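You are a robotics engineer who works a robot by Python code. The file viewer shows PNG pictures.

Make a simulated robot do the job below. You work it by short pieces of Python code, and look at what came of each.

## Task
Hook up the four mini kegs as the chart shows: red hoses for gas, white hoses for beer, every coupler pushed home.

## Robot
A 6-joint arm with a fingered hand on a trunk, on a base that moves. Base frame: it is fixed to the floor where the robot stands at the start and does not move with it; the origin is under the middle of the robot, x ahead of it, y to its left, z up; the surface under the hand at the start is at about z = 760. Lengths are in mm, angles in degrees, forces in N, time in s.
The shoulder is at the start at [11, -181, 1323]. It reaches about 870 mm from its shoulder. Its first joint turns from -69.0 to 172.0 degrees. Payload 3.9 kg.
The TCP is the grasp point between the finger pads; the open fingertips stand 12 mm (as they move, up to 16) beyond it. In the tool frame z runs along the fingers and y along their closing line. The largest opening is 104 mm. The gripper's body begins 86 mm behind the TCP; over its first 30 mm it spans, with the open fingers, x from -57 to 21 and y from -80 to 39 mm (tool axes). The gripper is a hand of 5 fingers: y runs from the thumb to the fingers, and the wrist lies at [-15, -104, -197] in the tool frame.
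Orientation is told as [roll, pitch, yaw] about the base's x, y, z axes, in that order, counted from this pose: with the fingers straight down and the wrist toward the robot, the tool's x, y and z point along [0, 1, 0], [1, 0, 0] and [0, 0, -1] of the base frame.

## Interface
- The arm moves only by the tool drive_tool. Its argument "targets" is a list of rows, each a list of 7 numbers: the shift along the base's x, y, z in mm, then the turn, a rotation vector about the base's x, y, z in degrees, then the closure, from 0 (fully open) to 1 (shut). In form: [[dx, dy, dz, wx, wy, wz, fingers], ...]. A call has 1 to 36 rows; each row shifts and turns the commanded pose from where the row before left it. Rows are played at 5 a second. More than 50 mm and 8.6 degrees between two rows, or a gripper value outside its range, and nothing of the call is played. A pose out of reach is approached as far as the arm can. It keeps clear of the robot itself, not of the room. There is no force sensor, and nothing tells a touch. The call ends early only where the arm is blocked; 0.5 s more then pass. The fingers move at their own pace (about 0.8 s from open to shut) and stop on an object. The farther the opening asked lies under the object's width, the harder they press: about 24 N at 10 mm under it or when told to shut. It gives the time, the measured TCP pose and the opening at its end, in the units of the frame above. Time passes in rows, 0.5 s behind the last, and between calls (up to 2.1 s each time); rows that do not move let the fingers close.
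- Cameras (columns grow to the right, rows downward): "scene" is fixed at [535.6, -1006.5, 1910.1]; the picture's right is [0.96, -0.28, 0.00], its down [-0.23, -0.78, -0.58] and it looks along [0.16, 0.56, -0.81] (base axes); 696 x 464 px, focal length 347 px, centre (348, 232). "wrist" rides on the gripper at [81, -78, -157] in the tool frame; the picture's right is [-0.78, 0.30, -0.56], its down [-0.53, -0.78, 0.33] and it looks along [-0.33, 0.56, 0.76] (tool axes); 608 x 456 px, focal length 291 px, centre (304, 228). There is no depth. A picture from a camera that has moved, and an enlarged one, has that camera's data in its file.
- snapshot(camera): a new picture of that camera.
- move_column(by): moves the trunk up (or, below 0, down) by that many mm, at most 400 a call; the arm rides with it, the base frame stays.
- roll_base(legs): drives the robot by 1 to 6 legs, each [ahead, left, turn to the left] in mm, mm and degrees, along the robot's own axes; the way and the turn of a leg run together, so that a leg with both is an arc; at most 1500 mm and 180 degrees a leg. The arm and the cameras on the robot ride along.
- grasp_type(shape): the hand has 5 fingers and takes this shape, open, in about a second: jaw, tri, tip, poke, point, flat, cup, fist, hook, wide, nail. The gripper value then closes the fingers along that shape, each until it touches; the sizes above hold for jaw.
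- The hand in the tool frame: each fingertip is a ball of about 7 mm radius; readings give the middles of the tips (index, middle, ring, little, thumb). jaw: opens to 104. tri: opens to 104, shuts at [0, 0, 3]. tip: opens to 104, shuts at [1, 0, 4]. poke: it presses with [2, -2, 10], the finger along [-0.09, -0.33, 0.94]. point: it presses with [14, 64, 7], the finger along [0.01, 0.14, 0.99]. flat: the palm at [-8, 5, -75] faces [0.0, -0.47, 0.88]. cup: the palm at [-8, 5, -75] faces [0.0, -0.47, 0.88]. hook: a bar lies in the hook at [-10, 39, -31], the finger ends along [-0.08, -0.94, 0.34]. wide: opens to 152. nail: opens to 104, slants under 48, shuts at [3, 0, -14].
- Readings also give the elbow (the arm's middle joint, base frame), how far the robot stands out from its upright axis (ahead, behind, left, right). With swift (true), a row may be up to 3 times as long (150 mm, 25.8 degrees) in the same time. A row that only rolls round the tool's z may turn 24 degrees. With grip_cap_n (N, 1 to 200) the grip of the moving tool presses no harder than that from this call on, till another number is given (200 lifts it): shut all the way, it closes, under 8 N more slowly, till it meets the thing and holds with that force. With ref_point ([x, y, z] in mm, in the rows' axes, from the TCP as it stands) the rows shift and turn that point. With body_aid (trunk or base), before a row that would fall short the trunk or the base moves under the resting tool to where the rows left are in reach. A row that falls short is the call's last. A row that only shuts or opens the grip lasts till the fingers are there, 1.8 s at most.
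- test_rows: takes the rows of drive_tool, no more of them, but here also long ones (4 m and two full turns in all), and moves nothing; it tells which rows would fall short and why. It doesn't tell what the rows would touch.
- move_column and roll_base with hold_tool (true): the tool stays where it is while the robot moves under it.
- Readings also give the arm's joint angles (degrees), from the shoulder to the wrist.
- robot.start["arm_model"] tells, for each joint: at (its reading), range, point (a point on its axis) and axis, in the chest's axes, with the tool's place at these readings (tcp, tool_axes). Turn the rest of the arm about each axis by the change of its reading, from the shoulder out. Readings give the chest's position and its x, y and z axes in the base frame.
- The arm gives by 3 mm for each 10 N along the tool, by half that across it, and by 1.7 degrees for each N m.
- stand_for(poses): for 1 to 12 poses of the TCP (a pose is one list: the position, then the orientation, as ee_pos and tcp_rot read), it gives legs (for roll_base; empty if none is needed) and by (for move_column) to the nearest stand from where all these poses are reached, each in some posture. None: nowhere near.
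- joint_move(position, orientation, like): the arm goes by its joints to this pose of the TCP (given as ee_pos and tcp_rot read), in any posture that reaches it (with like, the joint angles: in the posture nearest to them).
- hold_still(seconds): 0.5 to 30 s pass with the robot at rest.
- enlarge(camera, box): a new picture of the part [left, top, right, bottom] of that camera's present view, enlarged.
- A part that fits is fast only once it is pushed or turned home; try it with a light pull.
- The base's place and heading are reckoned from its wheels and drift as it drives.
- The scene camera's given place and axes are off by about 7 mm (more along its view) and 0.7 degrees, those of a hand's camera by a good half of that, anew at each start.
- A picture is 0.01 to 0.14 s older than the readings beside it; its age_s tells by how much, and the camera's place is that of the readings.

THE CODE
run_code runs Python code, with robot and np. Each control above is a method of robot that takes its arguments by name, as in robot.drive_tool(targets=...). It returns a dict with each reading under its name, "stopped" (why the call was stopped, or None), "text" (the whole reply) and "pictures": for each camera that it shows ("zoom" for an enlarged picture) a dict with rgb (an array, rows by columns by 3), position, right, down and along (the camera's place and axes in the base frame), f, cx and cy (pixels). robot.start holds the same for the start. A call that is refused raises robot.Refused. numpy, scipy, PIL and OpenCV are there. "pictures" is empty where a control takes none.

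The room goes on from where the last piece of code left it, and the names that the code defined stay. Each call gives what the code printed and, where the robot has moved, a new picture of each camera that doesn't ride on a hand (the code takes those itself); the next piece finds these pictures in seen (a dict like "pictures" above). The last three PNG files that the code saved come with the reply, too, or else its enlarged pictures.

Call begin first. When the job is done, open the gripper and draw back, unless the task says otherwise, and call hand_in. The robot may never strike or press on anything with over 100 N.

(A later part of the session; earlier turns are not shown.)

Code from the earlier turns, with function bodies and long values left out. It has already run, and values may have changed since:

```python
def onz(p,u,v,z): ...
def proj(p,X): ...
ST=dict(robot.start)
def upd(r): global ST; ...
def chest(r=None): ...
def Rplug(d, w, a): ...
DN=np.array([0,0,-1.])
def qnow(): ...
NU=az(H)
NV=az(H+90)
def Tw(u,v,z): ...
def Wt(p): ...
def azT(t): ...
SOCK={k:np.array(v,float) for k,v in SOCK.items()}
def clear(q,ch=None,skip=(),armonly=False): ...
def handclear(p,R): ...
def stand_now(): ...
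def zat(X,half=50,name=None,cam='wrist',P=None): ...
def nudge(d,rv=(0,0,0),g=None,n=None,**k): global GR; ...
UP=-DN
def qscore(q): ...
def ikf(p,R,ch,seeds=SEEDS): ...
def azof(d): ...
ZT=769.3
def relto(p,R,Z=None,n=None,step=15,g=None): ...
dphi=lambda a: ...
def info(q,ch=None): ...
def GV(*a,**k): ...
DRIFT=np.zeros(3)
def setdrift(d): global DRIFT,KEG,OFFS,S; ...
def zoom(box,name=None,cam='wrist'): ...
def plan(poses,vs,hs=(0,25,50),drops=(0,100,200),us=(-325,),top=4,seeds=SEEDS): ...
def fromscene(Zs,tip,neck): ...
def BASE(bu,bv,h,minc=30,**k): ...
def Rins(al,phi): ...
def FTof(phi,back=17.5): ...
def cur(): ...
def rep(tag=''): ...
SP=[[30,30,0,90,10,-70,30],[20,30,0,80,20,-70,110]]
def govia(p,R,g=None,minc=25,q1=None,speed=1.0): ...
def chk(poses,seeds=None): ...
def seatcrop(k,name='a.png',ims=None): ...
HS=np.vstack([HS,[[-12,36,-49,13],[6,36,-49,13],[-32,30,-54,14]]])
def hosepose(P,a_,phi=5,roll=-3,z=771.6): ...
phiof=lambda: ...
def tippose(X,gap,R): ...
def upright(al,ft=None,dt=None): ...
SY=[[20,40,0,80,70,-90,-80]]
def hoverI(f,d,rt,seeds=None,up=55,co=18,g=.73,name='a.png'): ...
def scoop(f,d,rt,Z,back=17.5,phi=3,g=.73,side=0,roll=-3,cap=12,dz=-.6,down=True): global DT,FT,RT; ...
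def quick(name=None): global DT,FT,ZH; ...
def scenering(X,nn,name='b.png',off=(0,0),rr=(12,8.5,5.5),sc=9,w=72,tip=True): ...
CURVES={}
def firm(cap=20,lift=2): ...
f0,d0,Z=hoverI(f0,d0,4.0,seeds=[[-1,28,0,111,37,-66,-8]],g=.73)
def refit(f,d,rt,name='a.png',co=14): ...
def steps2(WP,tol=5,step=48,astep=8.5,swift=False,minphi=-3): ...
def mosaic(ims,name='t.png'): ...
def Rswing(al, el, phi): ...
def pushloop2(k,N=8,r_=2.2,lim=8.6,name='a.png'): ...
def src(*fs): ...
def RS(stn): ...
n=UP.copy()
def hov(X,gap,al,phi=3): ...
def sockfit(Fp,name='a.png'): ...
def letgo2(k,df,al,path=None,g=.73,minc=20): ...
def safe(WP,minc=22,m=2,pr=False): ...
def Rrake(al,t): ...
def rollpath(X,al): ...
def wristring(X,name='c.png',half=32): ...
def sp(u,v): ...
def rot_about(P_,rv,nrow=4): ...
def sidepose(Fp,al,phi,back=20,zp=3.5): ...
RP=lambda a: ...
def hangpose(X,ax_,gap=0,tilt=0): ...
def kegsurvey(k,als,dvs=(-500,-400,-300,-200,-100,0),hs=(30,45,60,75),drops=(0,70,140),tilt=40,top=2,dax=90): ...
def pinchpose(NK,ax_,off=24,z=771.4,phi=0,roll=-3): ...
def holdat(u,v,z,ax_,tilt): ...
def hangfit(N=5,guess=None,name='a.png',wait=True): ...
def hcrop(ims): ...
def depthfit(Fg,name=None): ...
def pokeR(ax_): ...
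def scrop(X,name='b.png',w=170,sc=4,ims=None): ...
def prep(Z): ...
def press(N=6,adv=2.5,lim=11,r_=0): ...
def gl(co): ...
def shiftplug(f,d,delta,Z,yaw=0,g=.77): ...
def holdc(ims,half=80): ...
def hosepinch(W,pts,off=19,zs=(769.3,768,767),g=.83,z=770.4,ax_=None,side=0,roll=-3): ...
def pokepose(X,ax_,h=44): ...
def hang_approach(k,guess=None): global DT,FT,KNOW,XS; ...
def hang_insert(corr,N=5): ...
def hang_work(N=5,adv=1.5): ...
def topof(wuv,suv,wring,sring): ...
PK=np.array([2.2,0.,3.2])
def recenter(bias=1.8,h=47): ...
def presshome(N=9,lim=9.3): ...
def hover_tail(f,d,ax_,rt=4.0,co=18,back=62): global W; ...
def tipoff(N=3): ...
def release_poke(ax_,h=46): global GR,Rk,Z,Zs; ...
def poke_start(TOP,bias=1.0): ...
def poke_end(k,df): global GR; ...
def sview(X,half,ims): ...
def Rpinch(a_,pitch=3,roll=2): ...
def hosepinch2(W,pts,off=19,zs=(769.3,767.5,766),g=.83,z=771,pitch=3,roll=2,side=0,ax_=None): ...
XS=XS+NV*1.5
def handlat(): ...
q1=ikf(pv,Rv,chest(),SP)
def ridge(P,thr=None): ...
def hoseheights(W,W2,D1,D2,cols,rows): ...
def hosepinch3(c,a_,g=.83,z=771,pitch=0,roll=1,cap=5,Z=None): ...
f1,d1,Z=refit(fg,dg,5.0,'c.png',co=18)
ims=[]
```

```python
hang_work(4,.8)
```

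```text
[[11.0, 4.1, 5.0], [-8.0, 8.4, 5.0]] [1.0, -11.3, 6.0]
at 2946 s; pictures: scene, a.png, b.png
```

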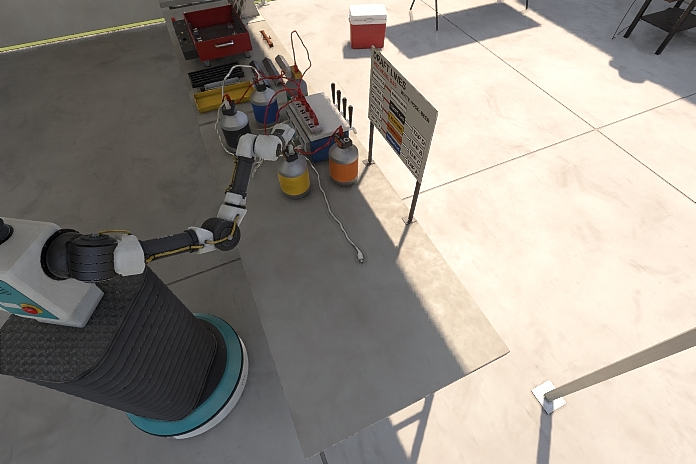

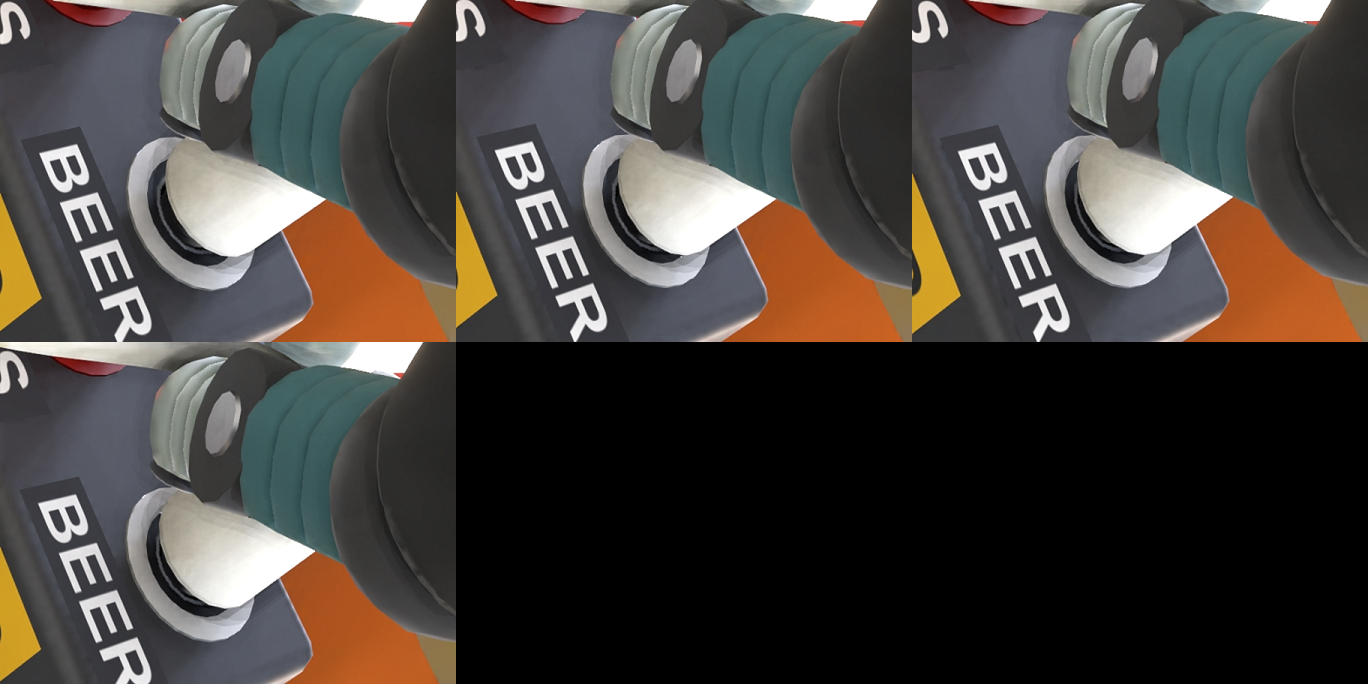

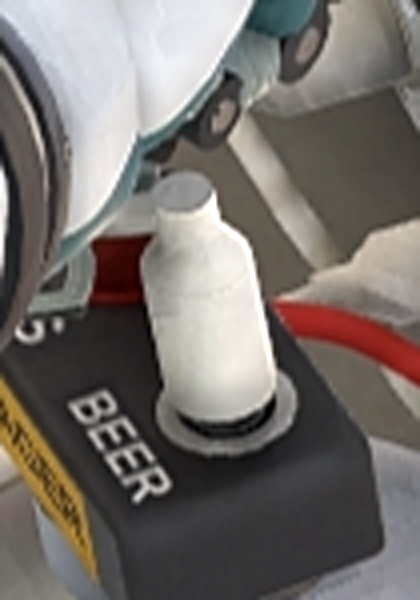

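```python
nudge(n*3.5,n=2);nudge([0,0,0],g=.83);p,R=cur();nudge(-R[:,2]*22,n=4);nudge(n*26,n=3)
GR=0.;upd(robot.grasp_type(shape='poke'));Rk=pokeR(152);pk=XS+UP*(46+7+22)-Rk@PK;safe([(pk,Rk),(pk-UP*40,Rk)]);relto(pk,Rk,step=10);nudge([0,0,0],n=2)
Z=zat(XS+n*28,60,'w.png');Zs=zat(XS+n*25,25,'s.png',cam='scene');print('wrist',proj(Z,XS),proj(Z,XS+n*46),'scene',proj(Zs,XS),proj(Zs,XS+n*46),ST['fingertips'][0])
```

```text
path: arm (188, 'kegl', 16) hand (32, 'pllG', 9) score 38
wrist [212.7 319.2] [360.1 183. ] scene [356.2 304. ] [333.2 176.1] [3.3, 1.4, 2.9]
at 2954 s; pictures: scene, w.png, s.png
```

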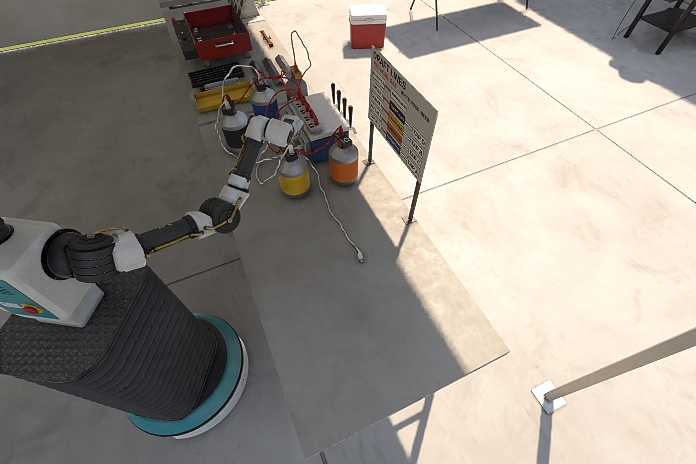

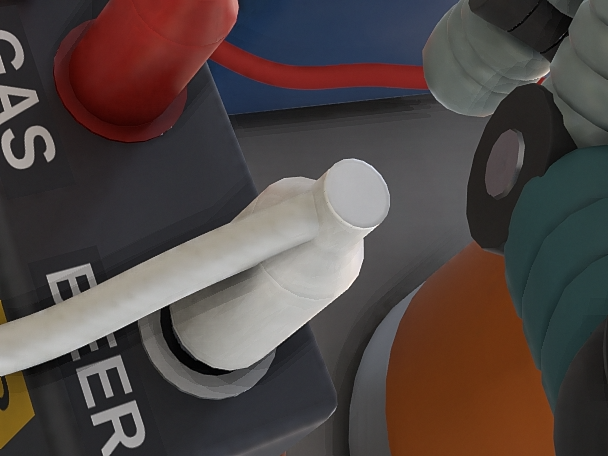

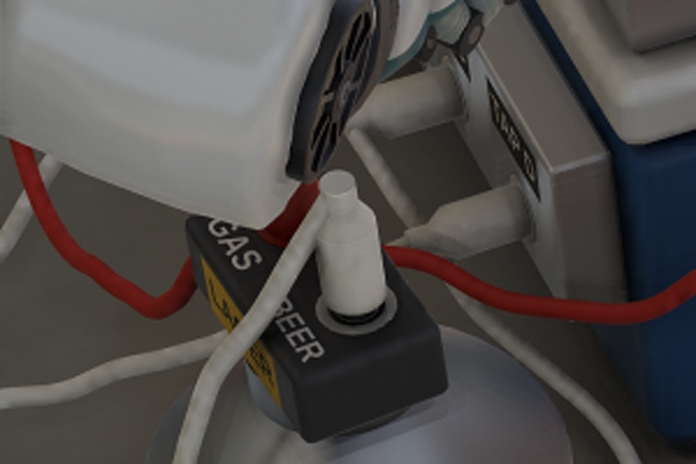

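```python
TOP=topof((357,193),(337,181),(208,326),(356,309))
dd=onz(Z,208,326,XS[2])-XS;print(Wt(XS+dd)-Wt(XS));XS=XS+dd*.7;TOP=TOP+dd*.7
poke_start(TOP,bias=.6);Z=zat(XS+n*28,55,'w.png')
```

```text
top-ring [ 1.   0.1 45.4] err 0.4 0.1 ring-XS [-0.4 -0.6 -1.2]
[-1.  -0.9  0. ]
  start top 49.4 deficit -0.2 side [-0.2  0.2  0. ] lat [ 0.3 -0.1  0. ] tip [3.3 1.4 2.9]
  touch top 45.3 deficit 1.2 side [0.7 1.  0. ] lat [1.2 0.7 0. ] tip [3.3 1.4 2.9]
at 2962 s; pictures: scene, c.png, w.png
```

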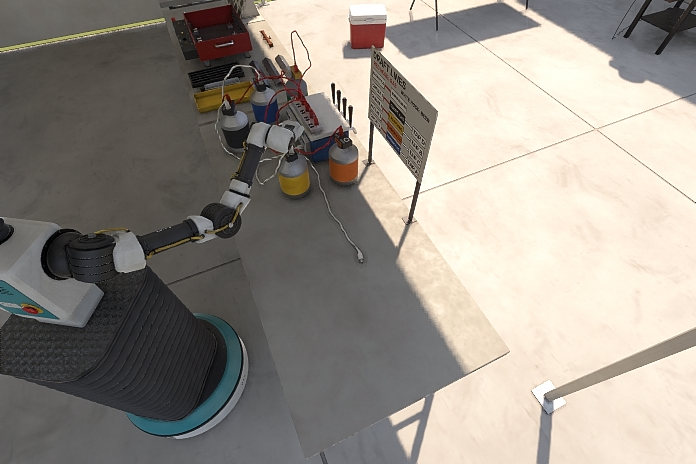

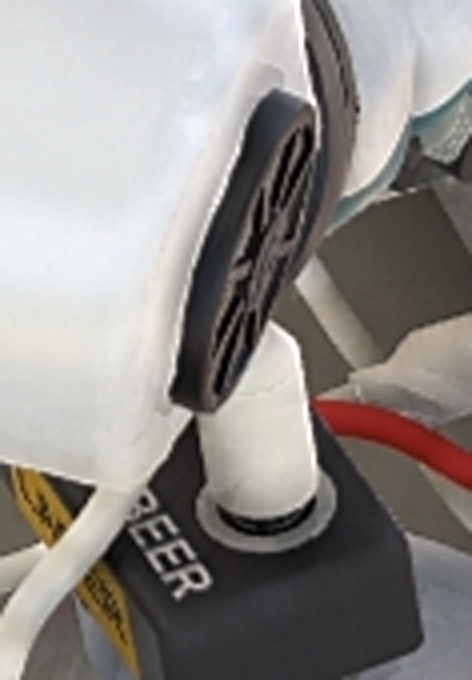

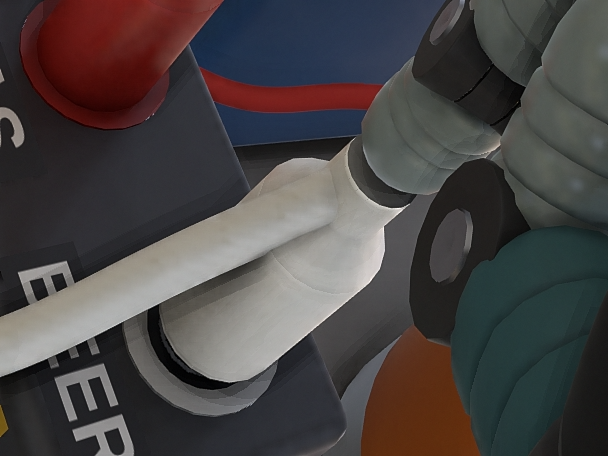

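```python
h,df=presshome()
```

```text
now top 45.3 deficit 1.2 side [0.7 1.  0. ] lat [1.2 0.7 0. ] tip [3.3 1.4 2.9]
   top 42.1 deficit 0.9 side [-0.5  0.2  0. ] lat [ 0.9 -0.6  0. ] tip [2.1 1.  3.5]
   top 42.3 deficit 3.0 side [-0.5  0.2  0. ] lat [ 1.  -0.6  0. ] tip [2.1 1.  3.5]
   top 41.2 deficit 3.9 side [-0.6  0.1  0. ] lat [ 0.9 -0.7  0. ] tip [2.1 1.  3.5]
   top 41.6 deficit 5.9 side [-0.5  0.8  0. ] lat [ 0.5 -1.2  0. ] tip [ 2.2 -0.1  2.6]
   top 39.3 deficit 5.5 side [0.1 1.5 0. ] lat [ 1.1 -0.6  0. ] tip [ 2.2 -0.1  2.6]
   top 37.0 deficit 5.2 side [-0.4 -0.6  0. ] lat [ 0.6 -2.6  0. ] tip [ 2.2 -0.1  2.6]
   top 37.4 deficit 7.3 side [-0.7 -1.   0. ] lat [ 0.1 -1.   0. ] tip [2.4 0.7 2.6]
   top 36.4 deficit 8.3 side [-0.5 -0.9  0. ] lat [ 0.3 -0.9  0. ] tip [2.4 0.7 2.6]
at 2977 s; pictures: scene, a.png, b.png
```

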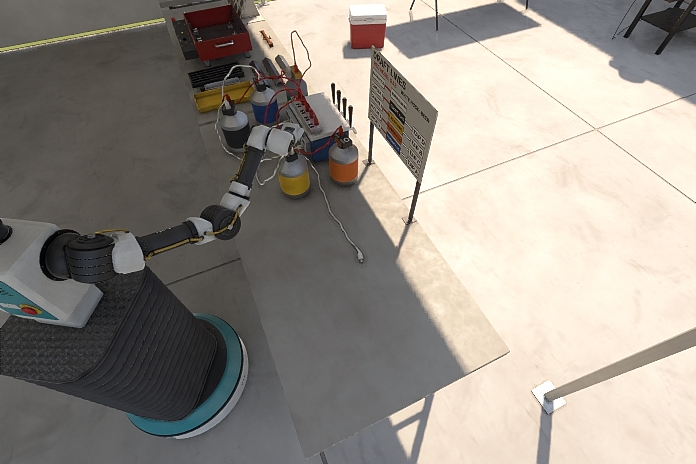

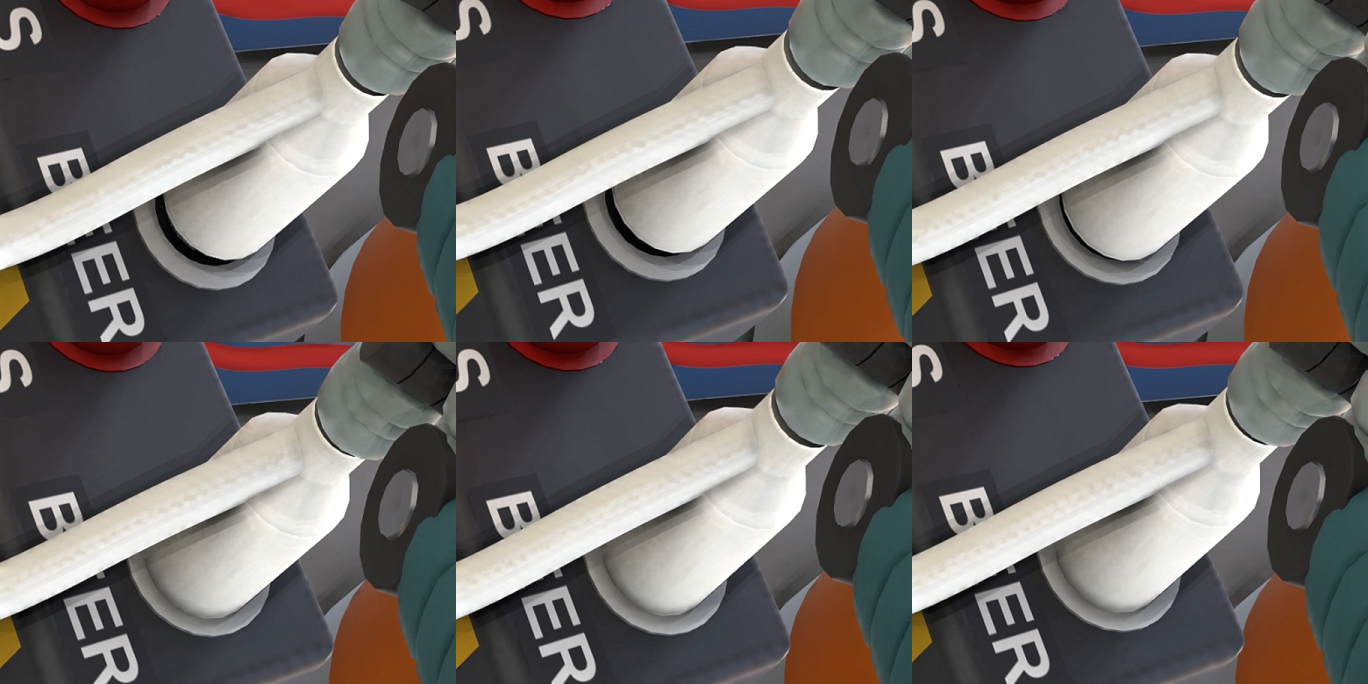

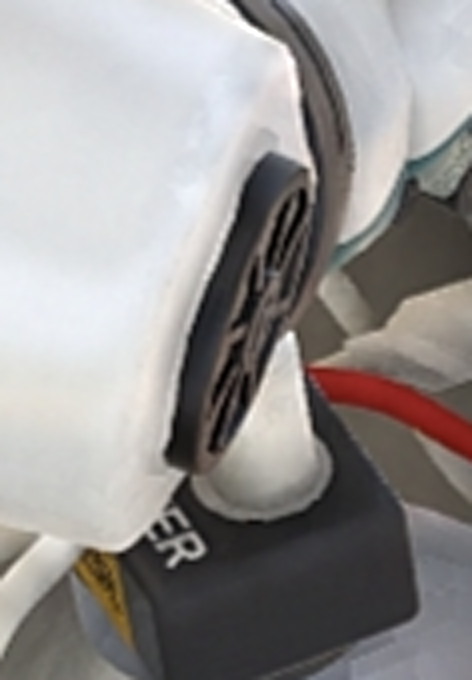

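```python
poke_end('lB',df)
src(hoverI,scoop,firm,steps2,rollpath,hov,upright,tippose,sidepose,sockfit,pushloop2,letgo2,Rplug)
```

```text
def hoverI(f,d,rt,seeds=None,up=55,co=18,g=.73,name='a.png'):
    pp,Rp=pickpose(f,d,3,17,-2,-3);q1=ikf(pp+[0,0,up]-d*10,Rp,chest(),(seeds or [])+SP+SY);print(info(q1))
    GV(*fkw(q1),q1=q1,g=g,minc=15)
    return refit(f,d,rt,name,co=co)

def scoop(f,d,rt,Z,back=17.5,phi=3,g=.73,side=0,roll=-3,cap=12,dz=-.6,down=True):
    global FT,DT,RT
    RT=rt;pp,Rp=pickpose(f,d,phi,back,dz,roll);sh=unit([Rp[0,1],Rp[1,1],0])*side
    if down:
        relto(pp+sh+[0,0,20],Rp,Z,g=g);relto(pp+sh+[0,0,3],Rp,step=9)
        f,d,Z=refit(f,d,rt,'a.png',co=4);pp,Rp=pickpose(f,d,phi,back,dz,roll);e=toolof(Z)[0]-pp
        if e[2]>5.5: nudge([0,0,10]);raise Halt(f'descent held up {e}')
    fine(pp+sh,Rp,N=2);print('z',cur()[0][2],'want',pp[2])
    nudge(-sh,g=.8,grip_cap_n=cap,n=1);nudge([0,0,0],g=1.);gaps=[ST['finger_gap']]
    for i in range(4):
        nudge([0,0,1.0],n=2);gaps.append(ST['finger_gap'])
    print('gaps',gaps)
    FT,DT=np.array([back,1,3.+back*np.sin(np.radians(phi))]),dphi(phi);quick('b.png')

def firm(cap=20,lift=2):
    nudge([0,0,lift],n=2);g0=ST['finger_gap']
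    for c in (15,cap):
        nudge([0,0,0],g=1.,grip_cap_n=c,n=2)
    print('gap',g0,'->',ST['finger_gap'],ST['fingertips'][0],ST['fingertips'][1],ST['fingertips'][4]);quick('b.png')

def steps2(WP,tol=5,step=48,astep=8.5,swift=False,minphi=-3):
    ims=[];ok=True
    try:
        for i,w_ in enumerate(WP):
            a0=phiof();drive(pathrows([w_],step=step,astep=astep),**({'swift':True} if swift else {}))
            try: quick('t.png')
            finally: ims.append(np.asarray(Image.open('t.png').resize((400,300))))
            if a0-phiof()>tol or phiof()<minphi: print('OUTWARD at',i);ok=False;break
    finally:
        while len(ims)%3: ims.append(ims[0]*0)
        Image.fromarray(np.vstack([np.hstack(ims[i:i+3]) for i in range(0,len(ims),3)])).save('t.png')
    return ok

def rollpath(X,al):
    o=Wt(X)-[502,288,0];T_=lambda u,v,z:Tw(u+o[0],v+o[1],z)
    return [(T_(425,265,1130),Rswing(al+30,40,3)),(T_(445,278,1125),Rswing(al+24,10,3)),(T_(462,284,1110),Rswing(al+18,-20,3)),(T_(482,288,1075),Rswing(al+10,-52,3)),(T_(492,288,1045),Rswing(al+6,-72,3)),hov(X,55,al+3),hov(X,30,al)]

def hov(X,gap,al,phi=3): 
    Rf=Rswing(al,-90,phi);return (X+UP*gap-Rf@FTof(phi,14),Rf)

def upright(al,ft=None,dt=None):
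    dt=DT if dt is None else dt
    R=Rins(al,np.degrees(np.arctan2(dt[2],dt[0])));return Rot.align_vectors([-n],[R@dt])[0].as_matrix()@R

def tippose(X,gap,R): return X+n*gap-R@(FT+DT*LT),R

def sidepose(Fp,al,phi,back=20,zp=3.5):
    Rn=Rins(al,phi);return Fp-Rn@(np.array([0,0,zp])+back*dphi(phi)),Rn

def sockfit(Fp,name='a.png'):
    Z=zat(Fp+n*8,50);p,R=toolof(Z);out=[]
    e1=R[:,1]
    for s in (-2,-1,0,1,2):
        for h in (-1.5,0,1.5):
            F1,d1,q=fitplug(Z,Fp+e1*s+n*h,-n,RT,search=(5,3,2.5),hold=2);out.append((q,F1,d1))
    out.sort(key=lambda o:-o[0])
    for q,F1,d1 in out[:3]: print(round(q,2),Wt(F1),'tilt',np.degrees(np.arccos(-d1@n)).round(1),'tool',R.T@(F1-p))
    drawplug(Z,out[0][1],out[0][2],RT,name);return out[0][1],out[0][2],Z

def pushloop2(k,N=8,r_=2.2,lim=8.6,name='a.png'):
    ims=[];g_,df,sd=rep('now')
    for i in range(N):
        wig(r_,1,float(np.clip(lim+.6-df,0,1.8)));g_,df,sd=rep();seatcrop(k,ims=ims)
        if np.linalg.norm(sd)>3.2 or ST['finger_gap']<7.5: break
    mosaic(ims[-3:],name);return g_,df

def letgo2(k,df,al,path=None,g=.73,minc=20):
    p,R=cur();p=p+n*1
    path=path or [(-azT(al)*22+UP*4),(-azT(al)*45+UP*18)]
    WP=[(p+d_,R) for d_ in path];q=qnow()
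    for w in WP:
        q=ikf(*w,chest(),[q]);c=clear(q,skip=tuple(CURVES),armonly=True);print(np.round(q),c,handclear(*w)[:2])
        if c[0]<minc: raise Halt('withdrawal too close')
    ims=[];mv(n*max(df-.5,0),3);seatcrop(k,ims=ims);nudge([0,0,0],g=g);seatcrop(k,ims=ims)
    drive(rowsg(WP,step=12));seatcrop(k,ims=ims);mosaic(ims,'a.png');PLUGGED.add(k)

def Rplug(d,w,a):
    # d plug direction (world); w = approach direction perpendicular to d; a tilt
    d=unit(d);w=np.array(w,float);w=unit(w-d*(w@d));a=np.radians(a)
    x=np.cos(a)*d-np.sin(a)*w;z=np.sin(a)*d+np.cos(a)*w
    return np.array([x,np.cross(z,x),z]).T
at 2982 s; pictures: scene, b.png
```

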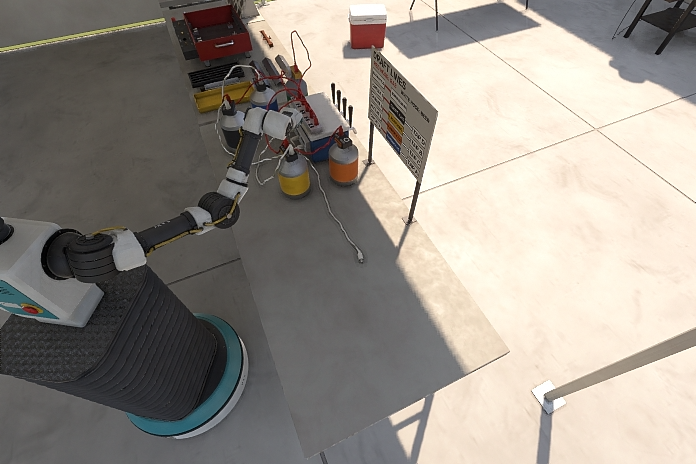

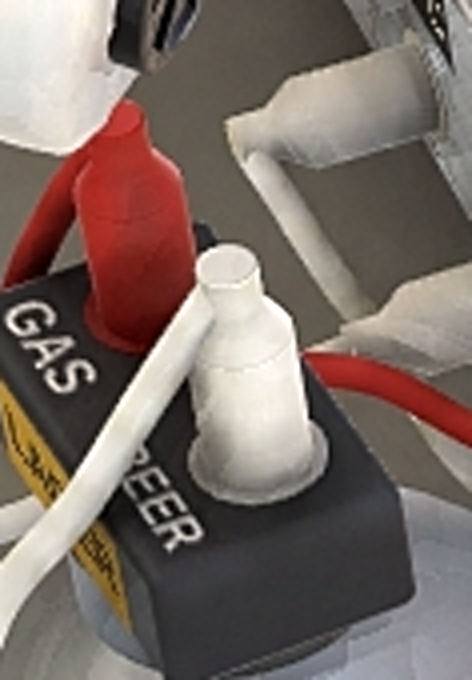

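```python
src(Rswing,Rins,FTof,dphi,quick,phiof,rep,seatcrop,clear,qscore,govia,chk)
print(SP,SY);print(np.round(HS))
Zs2=zoom([305,205,395,275],'s.png','scene');Zs=zoom([270,110,400,275],'c.png','scene')
```

```text
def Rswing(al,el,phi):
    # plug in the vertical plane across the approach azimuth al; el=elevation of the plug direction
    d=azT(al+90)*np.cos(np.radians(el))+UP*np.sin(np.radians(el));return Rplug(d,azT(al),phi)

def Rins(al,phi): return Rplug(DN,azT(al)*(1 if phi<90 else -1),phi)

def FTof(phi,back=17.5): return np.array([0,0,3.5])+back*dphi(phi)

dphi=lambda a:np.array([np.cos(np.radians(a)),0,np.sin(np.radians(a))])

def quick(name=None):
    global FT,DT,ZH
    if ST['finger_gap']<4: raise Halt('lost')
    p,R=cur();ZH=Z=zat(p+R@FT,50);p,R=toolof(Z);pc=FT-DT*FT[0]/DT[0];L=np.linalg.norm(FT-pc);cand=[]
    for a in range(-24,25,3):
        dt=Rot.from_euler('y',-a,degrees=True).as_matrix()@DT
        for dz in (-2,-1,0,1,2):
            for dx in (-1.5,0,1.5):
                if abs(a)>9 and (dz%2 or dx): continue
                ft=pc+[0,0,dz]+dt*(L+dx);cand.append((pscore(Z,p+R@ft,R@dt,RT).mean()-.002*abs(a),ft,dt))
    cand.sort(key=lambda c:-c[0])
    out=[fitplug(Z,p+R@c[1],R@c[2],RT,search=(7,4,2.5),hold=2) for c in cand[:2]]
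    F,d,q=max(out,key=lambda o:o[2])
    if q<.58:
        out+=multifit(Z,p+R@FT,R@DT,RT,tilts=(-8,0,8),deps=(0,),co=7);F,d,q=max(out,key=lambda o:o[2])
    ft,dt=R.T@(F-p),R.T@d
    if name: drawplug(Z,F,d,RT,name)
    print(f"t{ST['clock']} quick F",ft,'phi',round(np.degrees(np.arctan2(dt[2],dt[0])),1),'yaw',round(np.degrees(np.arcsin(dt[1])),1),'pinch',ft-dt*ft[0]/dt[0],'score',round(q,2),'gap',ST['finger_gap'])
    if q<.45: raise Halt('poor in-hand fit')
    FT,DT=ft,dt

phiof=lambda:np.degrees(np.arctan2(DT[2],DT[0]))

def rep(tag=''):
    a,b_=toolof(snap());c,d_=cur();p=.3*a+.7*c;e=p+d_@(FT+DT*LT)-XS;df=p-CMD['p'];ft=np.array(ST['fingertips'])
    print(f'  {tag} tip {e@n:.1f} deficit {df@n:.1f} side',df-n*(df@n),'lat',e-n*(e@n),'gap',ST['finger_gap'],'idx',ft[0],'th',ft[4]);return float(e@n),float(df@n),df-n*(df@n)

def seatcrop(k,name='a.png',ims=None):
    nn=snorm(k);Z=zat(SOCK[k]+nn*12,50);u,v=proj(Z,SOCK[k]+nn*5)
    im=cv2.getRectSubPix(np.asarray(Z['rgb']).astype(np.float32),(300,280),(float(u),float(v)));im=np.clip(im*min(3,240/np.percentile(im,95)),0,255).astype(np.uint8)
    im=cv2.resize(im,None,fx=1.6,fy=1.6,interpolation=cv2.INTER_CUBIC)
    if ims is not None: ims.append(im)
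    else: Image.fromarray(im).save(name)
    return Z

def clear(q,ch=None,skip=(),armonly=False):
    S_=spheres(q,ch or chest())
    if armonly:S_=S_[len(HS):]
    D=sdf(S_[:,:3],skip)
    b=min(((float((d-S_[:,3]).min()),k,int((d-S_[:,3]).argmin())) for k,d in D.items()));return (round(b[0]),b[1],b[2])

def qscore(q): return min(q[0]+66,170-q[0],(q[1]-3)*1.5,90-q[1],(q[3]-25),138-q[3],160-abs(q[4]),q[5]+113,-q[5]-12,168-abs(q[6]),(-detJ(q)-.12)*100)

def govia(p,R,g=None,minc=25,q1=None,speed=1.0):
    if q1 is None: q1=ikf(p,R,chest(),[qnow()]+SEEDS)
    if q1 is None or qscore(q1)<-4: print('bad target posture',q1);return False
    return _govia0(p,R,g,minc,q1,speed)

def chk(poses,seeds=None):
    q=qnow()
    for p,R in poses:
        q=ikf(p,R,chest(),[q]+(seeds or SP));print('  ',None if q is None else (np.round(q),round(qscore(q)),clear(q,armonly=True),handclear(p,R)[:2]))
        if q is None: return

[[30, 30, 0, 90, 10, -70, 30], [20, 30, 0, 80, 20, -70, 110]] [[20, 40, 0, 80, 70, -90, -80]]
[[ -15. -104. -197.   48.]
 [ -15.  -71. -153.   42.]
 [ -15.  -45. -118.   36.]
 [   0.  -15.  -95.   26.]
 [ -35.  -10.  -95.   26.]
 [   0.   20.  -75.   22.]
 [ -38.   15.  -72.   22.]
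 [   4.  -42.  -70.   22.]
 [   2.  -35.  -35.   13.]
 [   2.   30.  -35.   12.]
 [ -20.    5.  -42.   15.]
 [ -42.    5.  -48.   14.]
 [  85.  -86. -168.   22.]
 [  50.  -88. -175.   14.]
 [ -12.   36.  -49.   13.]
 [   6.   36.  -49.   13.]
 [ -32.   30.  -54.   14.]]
at 2982 s; pictures: s.png, c.png
```

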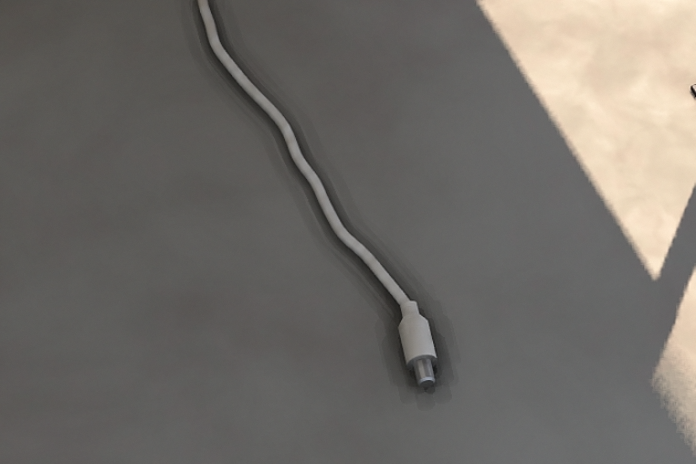

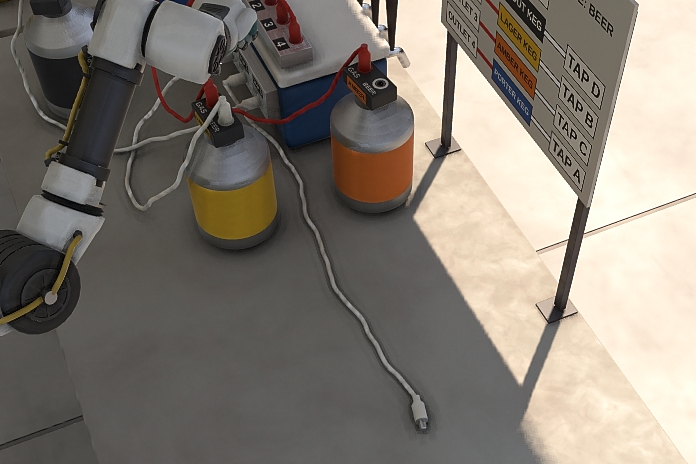

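```python
f,d=fromscene(Zs2,(427,388),(409,304))
hp=[onz(Zs2,*uv,768) for uv in ((409,304),(385,277),(360,250),(338,228))];print([Wt(h).round() for h in hp],azof(hp[0]-hp[2]))
NK=f-d*39
import time as _t;t0=_t.time()
SD=SP+SY+[[40,60,0,70,100,-90,-120],[30,60,0,60,90,-100,-130],[30,30,0,70,-40,-90,150]]
for ax_ in (265,230,200,180,0,-20):
    P_=[pinchpose(NK-azT(ax_)*40,ax_,19,roll=0)]
    print('ax',ax_);o=plan(P_,vs=(-950,-750,-550,-350,-150),hs=(0,30,60,90),drops=(60,180),us=(-330,),top=2,seeds=SD)
print(_t.time()-t0)
```

```text
scene plug [ 443.1 -418.8  769.3] -105.2 58
[array([ 455., -377.,  768.]), array([ 450., -354.,  768.]), array([ 444., -330.,  768.]), array([ 439., -310.,  768.])] -77.7
ax 265
ax 230
ax 200
ax 180
ax 0
   (6.1, 6, (134, 'table', 15), (-330, -550, 90, 180), [[24, 63, 38, 34, -107, 133]])
   (2.7, 3, (120, 'table', 9), (-330, -350, 60, 180), [[39, 44, 50, 4, -110, 117]])
ax -20
   (10.4, 10, (130, 'table', 15), (-330, -150, 60, 180), [[28, 61, 37, 26, -103, 124]])
1.2293949127197266
at 2982 s; pictures: none, as the robot has not moved
```

```python
print(Wt(DRIFT+NU*300.7),stand_now())
NKt=Tw(385,-275,ZT);dt=azT(162);ft=NKt+dt*39
P_=[hosepose(f-d*13,azof(-d),phi=0,z=772),hosepose((f+ft)/2,28,phi=0,z=785),hosepose(ft-dt*13,-18,phi=0,z=772)]
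print('turn');o=plan(P_,vs=(-650,-550,-450,-350,-250,-150),hs=(0,15,30,45,60),drops=(120,180,240),us=(-330,),top=4,seeds=SP)
P_=[pinchpose(NKt-dt*40,170,19,roll=0),(NKt+UP*150,Rplug(azT(170)*.7+DN*.7,DN*.7+azT(-10)*.7,0)),(NKt+UP*280+NU*60+NV*60,Rins(0,3))]
print('pick');o=plan(P_,vs=(-850,-750,-650,-550,-450),hs=(45,60,75,90),drops=(60,120,180),us=(-450,-390,-330),top=4,seeds=SP)
X=SOCK['aB']
for al in (-10,5,20,35):
    P_=[(X+UP*120,Rins(al,3)),(X+UP*62,Rins(al,3)),sidepose(X+UP*1,al,3)]
    print('ins',al,[handclear(*p_)[:2] for p_ in P_]);o=plan(P_,vs=(-750,-650,-550,-450,-350,-250),hs=(30,45,60,75,90),drops=(20,80,140,200),us=(-390,-330),top=3,seeds=SP)
```

```text
[24.2 43.6  0. ] (-403, -361, 63.1, 120.0)
turn
   (4.0, 4, (37, 'kegl', 15), (-330, -150, 45, 120), [[-2, 59, 68, 28, -47, 59], [17, 42, 71, 1, -92, 94], [44, 28, 38, -10, -109, 128]])
   (1.7, 2, (37, 'kegl', 15), (-330, -150, 30, 180), [[32, 40, 69, 15, -64, 35], [41, 23, 67, -20, -95, 77], [61, 12, 33, -26, -111, 122]])
   (-10.6, -11, (37, 'kegl', 15), (-330, -150, 15, 240), [[55, 20, 67, 1, -74, 21], [59, 4, 62, -36, -96, 66], [77, -4, 23, -35, -112, 120]])
pick
   (28.7, 29, (75, 'table', 18), (-330, -550, 60, 180), [[47, 37, 57, 52, -73, -41], [33, 31, 100, 9, -74, -34], [41, 25, 89, -11, -41, -59]])
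   (24.0, 24, (111, 'table', 18), (-330, -650, 75, 180), [[45, 47, 49, 57, -66, -37], [28, 46, 94, 12, -70, -19], [39, 38, 79, -19, -39, -40]])
   (19.5, 20, (141, 'table', 18), (-330, -450, 60, 120), [[31, 45, 56, 66, -66, -48], [4, 52, 106, 17, -56, -15], [17, 41, 94, -15, -32, -35]])
   (15.1, 15, (58, 'table', 18), (-330, -450, 45, 180), [[53, 27, 55, 47, -79, -50], [36, 19, 103, 11, -77, -48], [42, 13, 95, 0, -43, -77]])
ins -10 [[(51, 'kegl', 12), (56, 'pllB', 12)], [(10, 'plaG', 9), (36, 'hr3', 9)], [(6, 'plaG', 9), (10, 'kega', 9)]]
   (3.6, 4, (27, 'kegl', 16), (-330, -250, 75, 140), [[13, 70, 70, -14, -30, -5], [13, 64, 64, -28, -25, 4], [13, 61, 60, -40, -22, 15]])
   (2.9, 3, (27, 'pllB', 17), (-330, -250, 75, 80), [[17, 60, 61, -29, -23, -2], [17, 56, 51, -53, -17, 20], [18, 54, 45, -76, -15, 42]])
   (0.8, 1, (18, 'pllB', 17), (-330, -250, 75, 20), [[19, 55, 49, -56, -16, 21], [21, 53, 37, -97, -13, 61], [25, 52, 30, -121, -15, 82]])
ins 5 [[(67, 'plaG', 9), (94, 'hr3', 15)], [(19, 'plaG', 9), (44, 'hr3', 9)], [(14, 'kega', 9), (17, 'plaG', 9)]]
   (15.1, 15, (42, 'pllB', 15), (-330, -250, 45, 200), [[71, 20, 60, 26, -37, -101], [65, 20, 59, 28, -31, -102], [61, 20, 59, 30, -27, -104]])
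   (11.3, 11, (34, 'kegl', 15), (-330, -250, 60, 200), [[54, 46, 74, 30, -36, -82], [46, 45, 73, 28, -29, -79], [42, 44, 72, 26, -23, -76]])
   (10.2, 10, (45, 'pllB', 15), (-390, -250, 60, 200), [[71, 43, 50, 42, -32, -108], [64, 43, 50, 47, -26, -110], [60, 42, 50, 51, -22, -112]])
ins 20 [[(71, 'plaG', 9), (99, 'hr3', 9)], [(28, 'plaG', 9), (52, 'hr3', 9)], [(17, 'kega', 8), (27, 'plaG', 9)]]
   (26.4, 26, (116, 'pllB', 15), (-330, -250, 45, 200), [[74, 27, 55, 58, -46, -124], [69, 28, 55, 63, -41, -129], [65, 28, 55, 68, -38, -134]])
   (18.9, 19, (111, 'pllB', 15), (-330, -350, 60, 200), [[72, 38, 54, 54, -40, -118], [66, 38, 54, 60, -34, -123], [61, 38, 54, 65, -31, -126]])
   (15.1, 15, (106, 'pllB', 15), (-330, -250, 60, 200), [[54, 54, 71, 68, -39, -109], [47, 54, 70, 73, -32, -114], [42, 54, 70, 78, -27, -118]])
ins 35 [[(75, 'plaG', 9), (103, 'sign', 8)], [(36, 'plaG', 9), (54, 'kega', 8)], [(21, 'kega', 8), (37, 'plaG', 9)]]
   (15.4, 15, (154, 'kega', 17), (-330, -250, 60, 200), [[69, 55, 50, 92, -57, -140], [62, 56, 49, 100, -53, -147], [57, 56, 48, 106, -51, -153]])
at 2982 s; pictures: none, as the robot has not moved
```

```python
for (nu,nv,azf) in ((385,-275,162),(370,-300,170),(370,-300,180),(340,-270,170)):
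    NKt=Tw(nu,nv,ZT);dt=azT(azf);ft=NKt+dt*39
    P_=[hosepose((f+ft)/2,30,phi=0,z=785),hosepose(ft-dt*13,azf-180,phi=0,z=772)]
    print('turn2',nu,nv,azf);o=plan(P_,vs=(-350,-250,-150,-50),hs=(0,15,30,45),drops=(120,180,240),us=(-400,-330),top=2,seeds=SP)
    P_=[hosepose(f-d*13,azof(-d),phi=0,z=772),hosepose((f+ft)/2,30,phi=0,z=785)]
    print(' turn1');o=plan(P_,vs=(-550,-450,-350,-250),hs=(15,30,45,60),drops=(120,180),us=(-400,-330),top=2,seeds=SP)
    P_=[pinchpose(NKt-dt*40,azf+8,19,roll=0),(NKt+UP*150,Rplug(azT(azf)*.7+DN*.7,DN*.7+azT(azf-180)*.7,0))]
    print(' pick');o=plan(P_,vs=(-750,-650,-550,-450),hs=(45,60,75,90),drops=(120,180),us=(-400,-330),top=2,seeds=SP)
for al in (15,22,28):
    P_=[(X+UP*110,Rins(al,3)),(X+UP*62,Rins(al,3)),sidepose(X+UP*1,al,3)]
    print('ins',al);o=plan(P_,vs=(-350,-300,-250,-200,-150),hs=(30,38,45,52,60),drops=(160,200,240,280),us=(-330,-310),top=3,seeds=SP)
```

```text
turn2 385 -275 162
   (5.3, 5, (37, 'kegl', 15), (-330, -50, 45, 120), [[0, 57, 73, 19, -81, 99], [33, 38, 46, 1, -108, 124]])
   (4.0, 4, (37, 'kegl', 15), (-330, -150, 45, 120), [[16, 42, 72, 2, -91, 93], [44, 28, 38, -10, -109, 128]])
 turn1
   (22.5, 23, (109, 'table', 9), (-400, -250, 45, 180), [[33, 47, 56, 16, -60, 43], [47, 32, 51, -16, -90, 84]])
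   (21.1, 21, (121, 'table', 15), (-400, -250, 60, 120), [[-1, 62, 53, 33, -43, 62], [21, 48, 53, 6, -86, 98]])
 pick
   (31.7, 32, (70, 'table', 18), (-330, -550, 60, 180), [[47, 37, 57, 52, -73, -41], [36, 26, 97, -1, -77, -30]])
   (31.5, 31, (146, 'table', 18), (-330, -450, 60, 120), [[31, 45, 56, 66, -66, -48], [10, 44, 105, 9, -64, -14]])
turn2 370 -300 170
   (13.2, 13, (63, 'kegl', 15), (-330, -50, 30, 120), [[30, 33, 59, -9, -79, 78], [44, 23, 41, -19, -100, 112]])
   (9.4, 9, (63, 'kegl', 15), (-400, -50, 45, 180), [[19, 59, 60, 17, -80, 85], [43, 44, 42, -3, -104, 110]])
 turn1
   (21.1, 21, (121, 'table', 15), (-400, -250, 60, 120), [[-1, 62, 53, 33, -43, 62], [15, 51, 59, 11, -87, 100]])
   (20.6, 21, (121, 'table', 15), (-400, -350, 60, 120), [[17, 51, 51, 17, -53, 60], [34, 39, 46, -7, -88, 97]])
 pick
   (30.7, 31, (75, 'table', 18), (-330, -550, 60, 180), [[43, 41, 61, 60, -77, -47], [27, 36, 107, 12, -75, -29]])
   (30.5, 31, (128, 'table', 18), (-330, -650, 75, 180), [[38, 51, 56, 67, -69, -42], [19, 53, 102, 15, -70, -10]])
turn2 370 -300 180
   (15.0, 15, (72, 'kegl', 15), (-330, -50, 30, 120), [[30, 34, 59, -9, -79, 78], [37, 24, 51, -19, -98, 103]])
   (12.9, 13, (74, 'kegl', 15), (-330, -150, 30, 120), [[35, 23, 58, -20, -84, 80], [44, 13, 45, -27, -100, 108]])
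 turn1
   (21.4, 21, (121, 'table', 15), (-400, -350, 60, 120), [[17, 51, 51, 17, -53, 60], [34, 39, 46, -6, -88, 97]])
   (21.1, 21, (121, 'table', 15), (-400, -250, 60, 120), [[-1, 62, 53, 33, -43, 62], [14, 52, 59, 12, -87, 101]])
 pick
   (25.0, 25, (100, 'table', 18), (-330, -550, 60, 180), [[51, 39, 50, 60, -82, -62], [22, 45, 109, 26, -68, -32]])
   (21.8, 22, (65, 'table', 18), (-330, -450, 45, 180), [[58, 29, 47, 53, -88, -70], [29, 31, 111, 28, -74, -49]])
turn2 340 -270 170
   (12.8, 13, (40, 'kegl', 15), (-400, -50, 45, 120), [[21, 49, 52, 7, -74, 86], [37, 37, 40, -5, -100, 117]])
   (9.4, 9, (37, 'kegl', 15), (-400, -50, 30, 180), [[47, 33, 50, -13, -80, 71], [56, 22, 37, -23, -104, 109]])
 turn1
   (21.5, 21, (121, 'table', 15), (-400, -350, 60, 120), [[17, 51, 51, 17, -53, 60], [32, 37, 51, -7, -92, 98]])
   (21.1, 21, (121, 'table', 15), (-400, -250, 60, 120), [[-1, 62, 53, 33, -43, 62], [12, 51, 64, 12, -90, 103]])
 pick
   (36.5, 36, (92, 'table', 18), (-330, -650, 75, 180), [[37, 48, 62, 62, -69, -36], [26, 41, 102, 7, -76, -17]])
   (30.0, 30, (55, 'table', 18), (-330, -550, 60, 180), [[40, 38, 69, 56, -77, -41], [30, 26, 108, 4, -80, -33]])
ins 15
   (32.4, 32, (63, 'table', 18), (-330, -250, 45, 280), [[83, 27, 66, 42, -52, -107], [76, 27, 69, 44, -48, -108], [70, 28, 72, 46, -44, -108]])
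   (31.9, 32, (75, 'table', 18), (-310, -150, 38, 240), [[70, 29, 76, 51, -52, -108], [64, 29, 77, 54, -48, -111], [59, 29, 78, 56, -44, -112]])
   (31.6, 32, (87, 'pllB', 15), (-330, -150, 38, 240), [[74, 28, 69, 53, -51, -114], [68, 29, 70, 56, -47, -116], [63, 29, 71, 59, -44, -118]])
ins 22
   (40.2, 40, (73, 'table', 18), (-330, -150, 38, 280), [[84, 31, 66, 63, -60, -118], [77, 33, 69, 66, -56, -120], [71, 34, 71, 69, -52, -121]])
   (36.8, 37, (111, 'table', 18), (-330, -150, 38, 240), [[77, 31, 63, 66, -56, -123], [71, 32, 64, 69, -52, -127], [66, 32, 65, 73, -49, -129]])
   (36.1, 36, (70, 'table', 18), (-330, -200, 45, 280), [[81, 37, 68, 61, -57, -114], [74, 38, 71, 64, -52, -116], [67, 39, 73, 67, -48, -117]])
ins 28
   (42.0, 43, (73, 'table', 18), (-310, -150, 38, 280), [[82, 34, 68, 71, -64, -120], [75, 35, 71, 75, -60, -122], [69, 37, 73, 78, -56, -125]])
   (39.7, 40, (90, 'table', 18), (-330, -150, 45, 280), [[81, 45, 65, 77, -62, -123], [73, 47, 68, 82, -57, -125], [66, 49, 70, 87, -53, -127]])
   (39.7, 40, (74, 'table', 18), (-310, -250, 45, 280), [[84, 32, 65, 63, -59, -118], [77, 33, 69, 66, -55, -120], [70, 34, 71, 69, -52, -121]])
at 2982 s; pictures: none, as the robot has not moved
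```

```python
CURVES['w3']=np.array([[318,-22,1022],[285,-40,1010],[240,-50,930],[200,-50,860],[150,-40,790],[170,40,775],[220,110,770],[300,200,770]],float)
nudge(UP*30,n=2)
a_=azof(-d);pp,Rp=hosepose(f-d*13,a_,phi=0,z=772);pv=pp+UP*62-azT(a_)*45
GV(pp+UP*230-NU*60+NV*30,Rp,g=.76)
RS((-400,-300,52,140));print(stand_now())
q1=ikf(pv,Rp,chest(),[qnow()]);print(info(q1));GV(pv,Rp,q1=q1,minc=15);nudge([0,0,0],n=2)
f1,d1,Z=refit(f,d,5.0,'a.png',co=24);print('shift',Wt(f1)-Wt(f));W=zat(f1-d1*50,120,'w.png')
```

```text
bad target posture None
Traceback (most recent call last):
  File "code645", line 4, in <module>
    GV(pp+UP*230-NU*60+NV*30,Rp,g=.76)
    ~~^^^^^^^^^^^^^^^^^^^^^^^^^^^^^^^^
  File "code66", line 25, in GV
    def GV(*a,**k): must(govia(*a,**k))
                    ~~~~^^^^^^^^^^^^^^^
  File "code66", line 22, in must
    if not ok: raise Halt('move not made')
               ^^^^^^^^^^^^^^^^^^^^^^^^^^^
Halt: move not made
at 2983 s; pictures: scene
```

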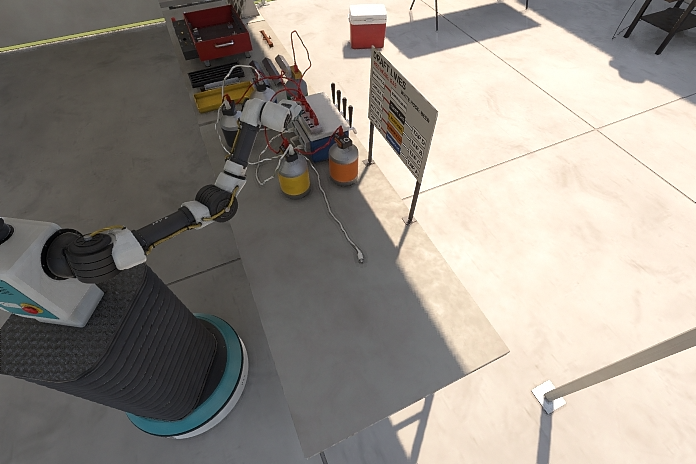

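```python
print(Wt(cur()[0]))
GV(*holdat(330,-120,1150,110,25),g=.76)
BASE(-400,-300,52);print(stand_now(),Wt(cur()[0]))
q1=ikf(pv,Rp,chest(),[qnow()]+SP);print(info(q1));GV(pv,Rp,q1=q1,minc=15);nudge([0,0,0],n=2)
f1,d1,Z=refit(f,d,5.0,'a.png',co=24);print('shift',Wt(f1)-Wt(f));W=zat(f1-d1*50,120,'w.png')
```

```text
[ 348.    19.9 1123.3]
t 2984.5 pos [641.1, -28.7, 1150.6] rot [0.0, -24.9, 28.2] gap 23.4 q [48.2, 39.1, 0.0, 99.2, 1.7, -91.6, 29.4] base [-49.7, -371.6, 71.2] stop None
stand (-401, -299, 51.6, 120.0) None
(-401, -299, 51.6, 120.0) [ 365.  -204.9 1149.9]
q[14, 58, 0, 63, 25, -59, 54] T[435, -449, 834] det -0.53 d[-36, 10, -93] z[5, -1, -100] cl(94, 'table', 8)
t 2989.5 pos [792.8, -339.9, 833.2] rot [0.2, -3.1, -7.1] gap 23.4 q [13.7, 58.0, 0.0, 64.8, 24.6, -60.0, 55.5] base [-56.5, -309.9, 59.7] stop None
plug [ 458.4 -398.   769.3] -99.7 score 0.25 tool [54.3  3.6 65.4]
shift [15.3 20.8  0. ]
at 2990 s; pictures: scene, a.png, w.png
```

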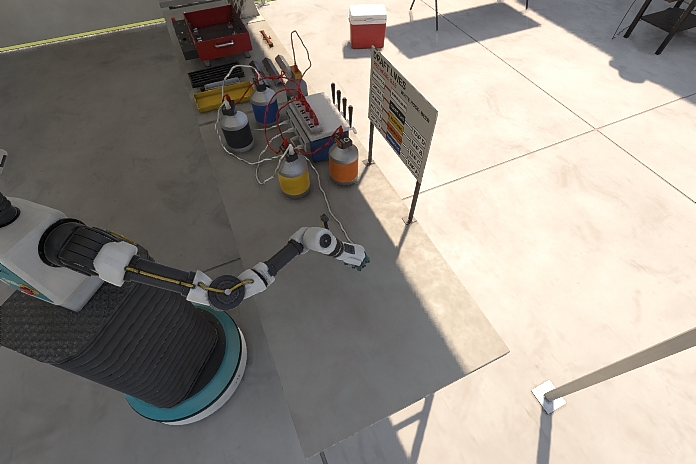

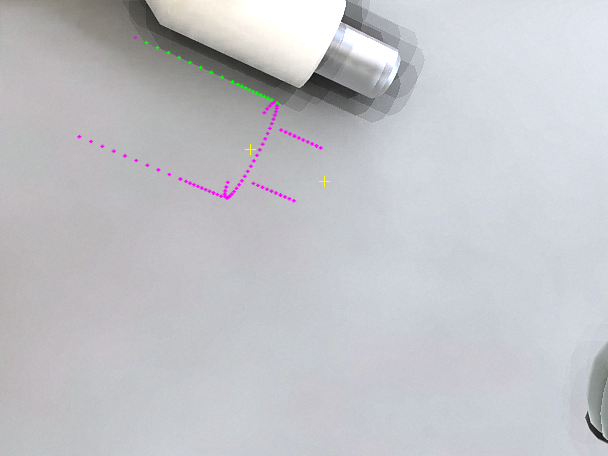

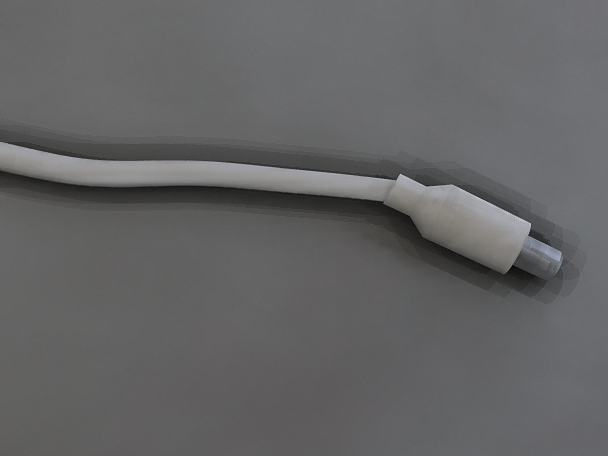

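```python
fg,dg=fromscene(W,(556,265),(393,190))
f1,d1,Z=refit(fg,dg,5.0,'a.png',co=8);print('shift',Wt(f1)-Wt(f));setdrift(DRIFT+(f1-f)*[1,1,0]);print(Wt(DRIFT+NU*300.7))
a_=azof(-d1);sh=(f1-f)*[1,1,0]
NKt=Tw(370,-305,ZT)+sh;dt=azT(172);ft=NKt+dt*39;mid=(f1+ft)/2
chk([hosepose(f1-d1*13,a_,phi=0,z=772),hosepose(mid,30,phi=0,z=785)])
P_=[hosepose(f1-d1*13,a_,phi=0,z=772),hosepose(mid,30,phi=0,z=785)]
o=plan(P_,vs=(-400,-300,-200),hs=(44,52,60),drops=(120,160),us=(-400,-350),top=3,seeds=SP)
P_=[hosepose(mid,30,phi=0,z=785),hosepose(ft-dt*13,-8,phi=0,z=772)]
o=plan(P_,vs=(-200,-120,-50,20),hs=(22,30,38,46),drops=(120,160),us=(-360,-300),top=3,seeds=SP)
```

```text
scene plug [ 481.5 -406.4  769.3] -98.4 53
plug [ 481.2 -405.6  769.3] -99.4 score 0.67 tool [52.9 27.6 66.8]
shift [38.1 13.2 -0. ]
[62.3 56.8  0. ]
   None
   (27.1, 27, (128, 'table', 15), (-350, -200, 52, 120), [[10, 57, 52, 31, -43, 44], [22, 44, 58, 2, -86, 93]])
   (22.7, 23, (117, 'table', 9), (-350, -300, 44, 160), [[36, 39, 56, 9, -60, 39], [48, 24, 48, -22, -90, 87]])
   (22.7, 23, (112, 'table', 9), (-350, -200, 44, 160), [[26, 50, 57, 24, -54, 36], [36, 36, 58, -9, -90, 85]])
   (14.7, 15, (69, 'kegl', 15), (-300, 20, 22, 160), [[43, 30, 53, -12, -77, 68], [52, 21, 40, -24, -97, 102]])
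   (13.7, 14, (70, 'kegl', 15), (-300, 20, 38, 120), [[13, 51, 62, 11, -74, 85], [29, 39, 51, -2, -99, 111]])
   (13.4, 13, (70, 'kegl', 15), (-300, -50, 30, 120), [[33, 32, 56, -11, -78, 77], [46, 22, 38, -21, -98, 111]])
at 2990 s; pictures: a.png
```

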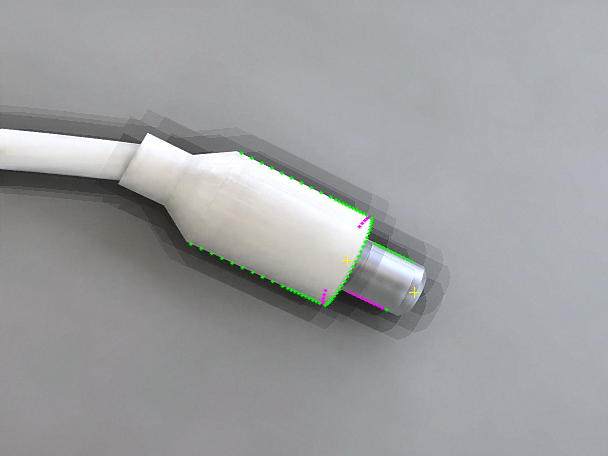

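```python
RS((-345,-230,52,120));print(stand_now());f0=f1.copy()
f1,d1,Z=refit(f1,d1,5.0,'a.png',co=18);print('shift',Wt(f1)-Wt(f0))
sh2=(f1-f0)*[1,1,0];setdrift(DRIFT+sh2);NKt=NKt+sh2;ft=ft+sh2;mid=mid+sh2
chk([hosepose(f1-d1*13,azof(-d1),phi=0,z=772),hosepose(mid,30,phi=0,z=785)])
```

```text
no ik at [-356. -244.   52.  120.]
Traceback (most recent call last):
  File "code648", line 1, in <module>
    RS((-345,-230,52,120));print(stand_now());f0=f1.copy()
    ~~^^^^^^^^^^^^^^^^^^^^
  File "code452", line 15, in RS
    if not restchk(stn): raise Halt('restand path')
                         ^^^^^^^^^^^^^^^^^^^^^^^^^^
Halt: restand path
at 2990 s; pictures: none, as the robot has not moved
```

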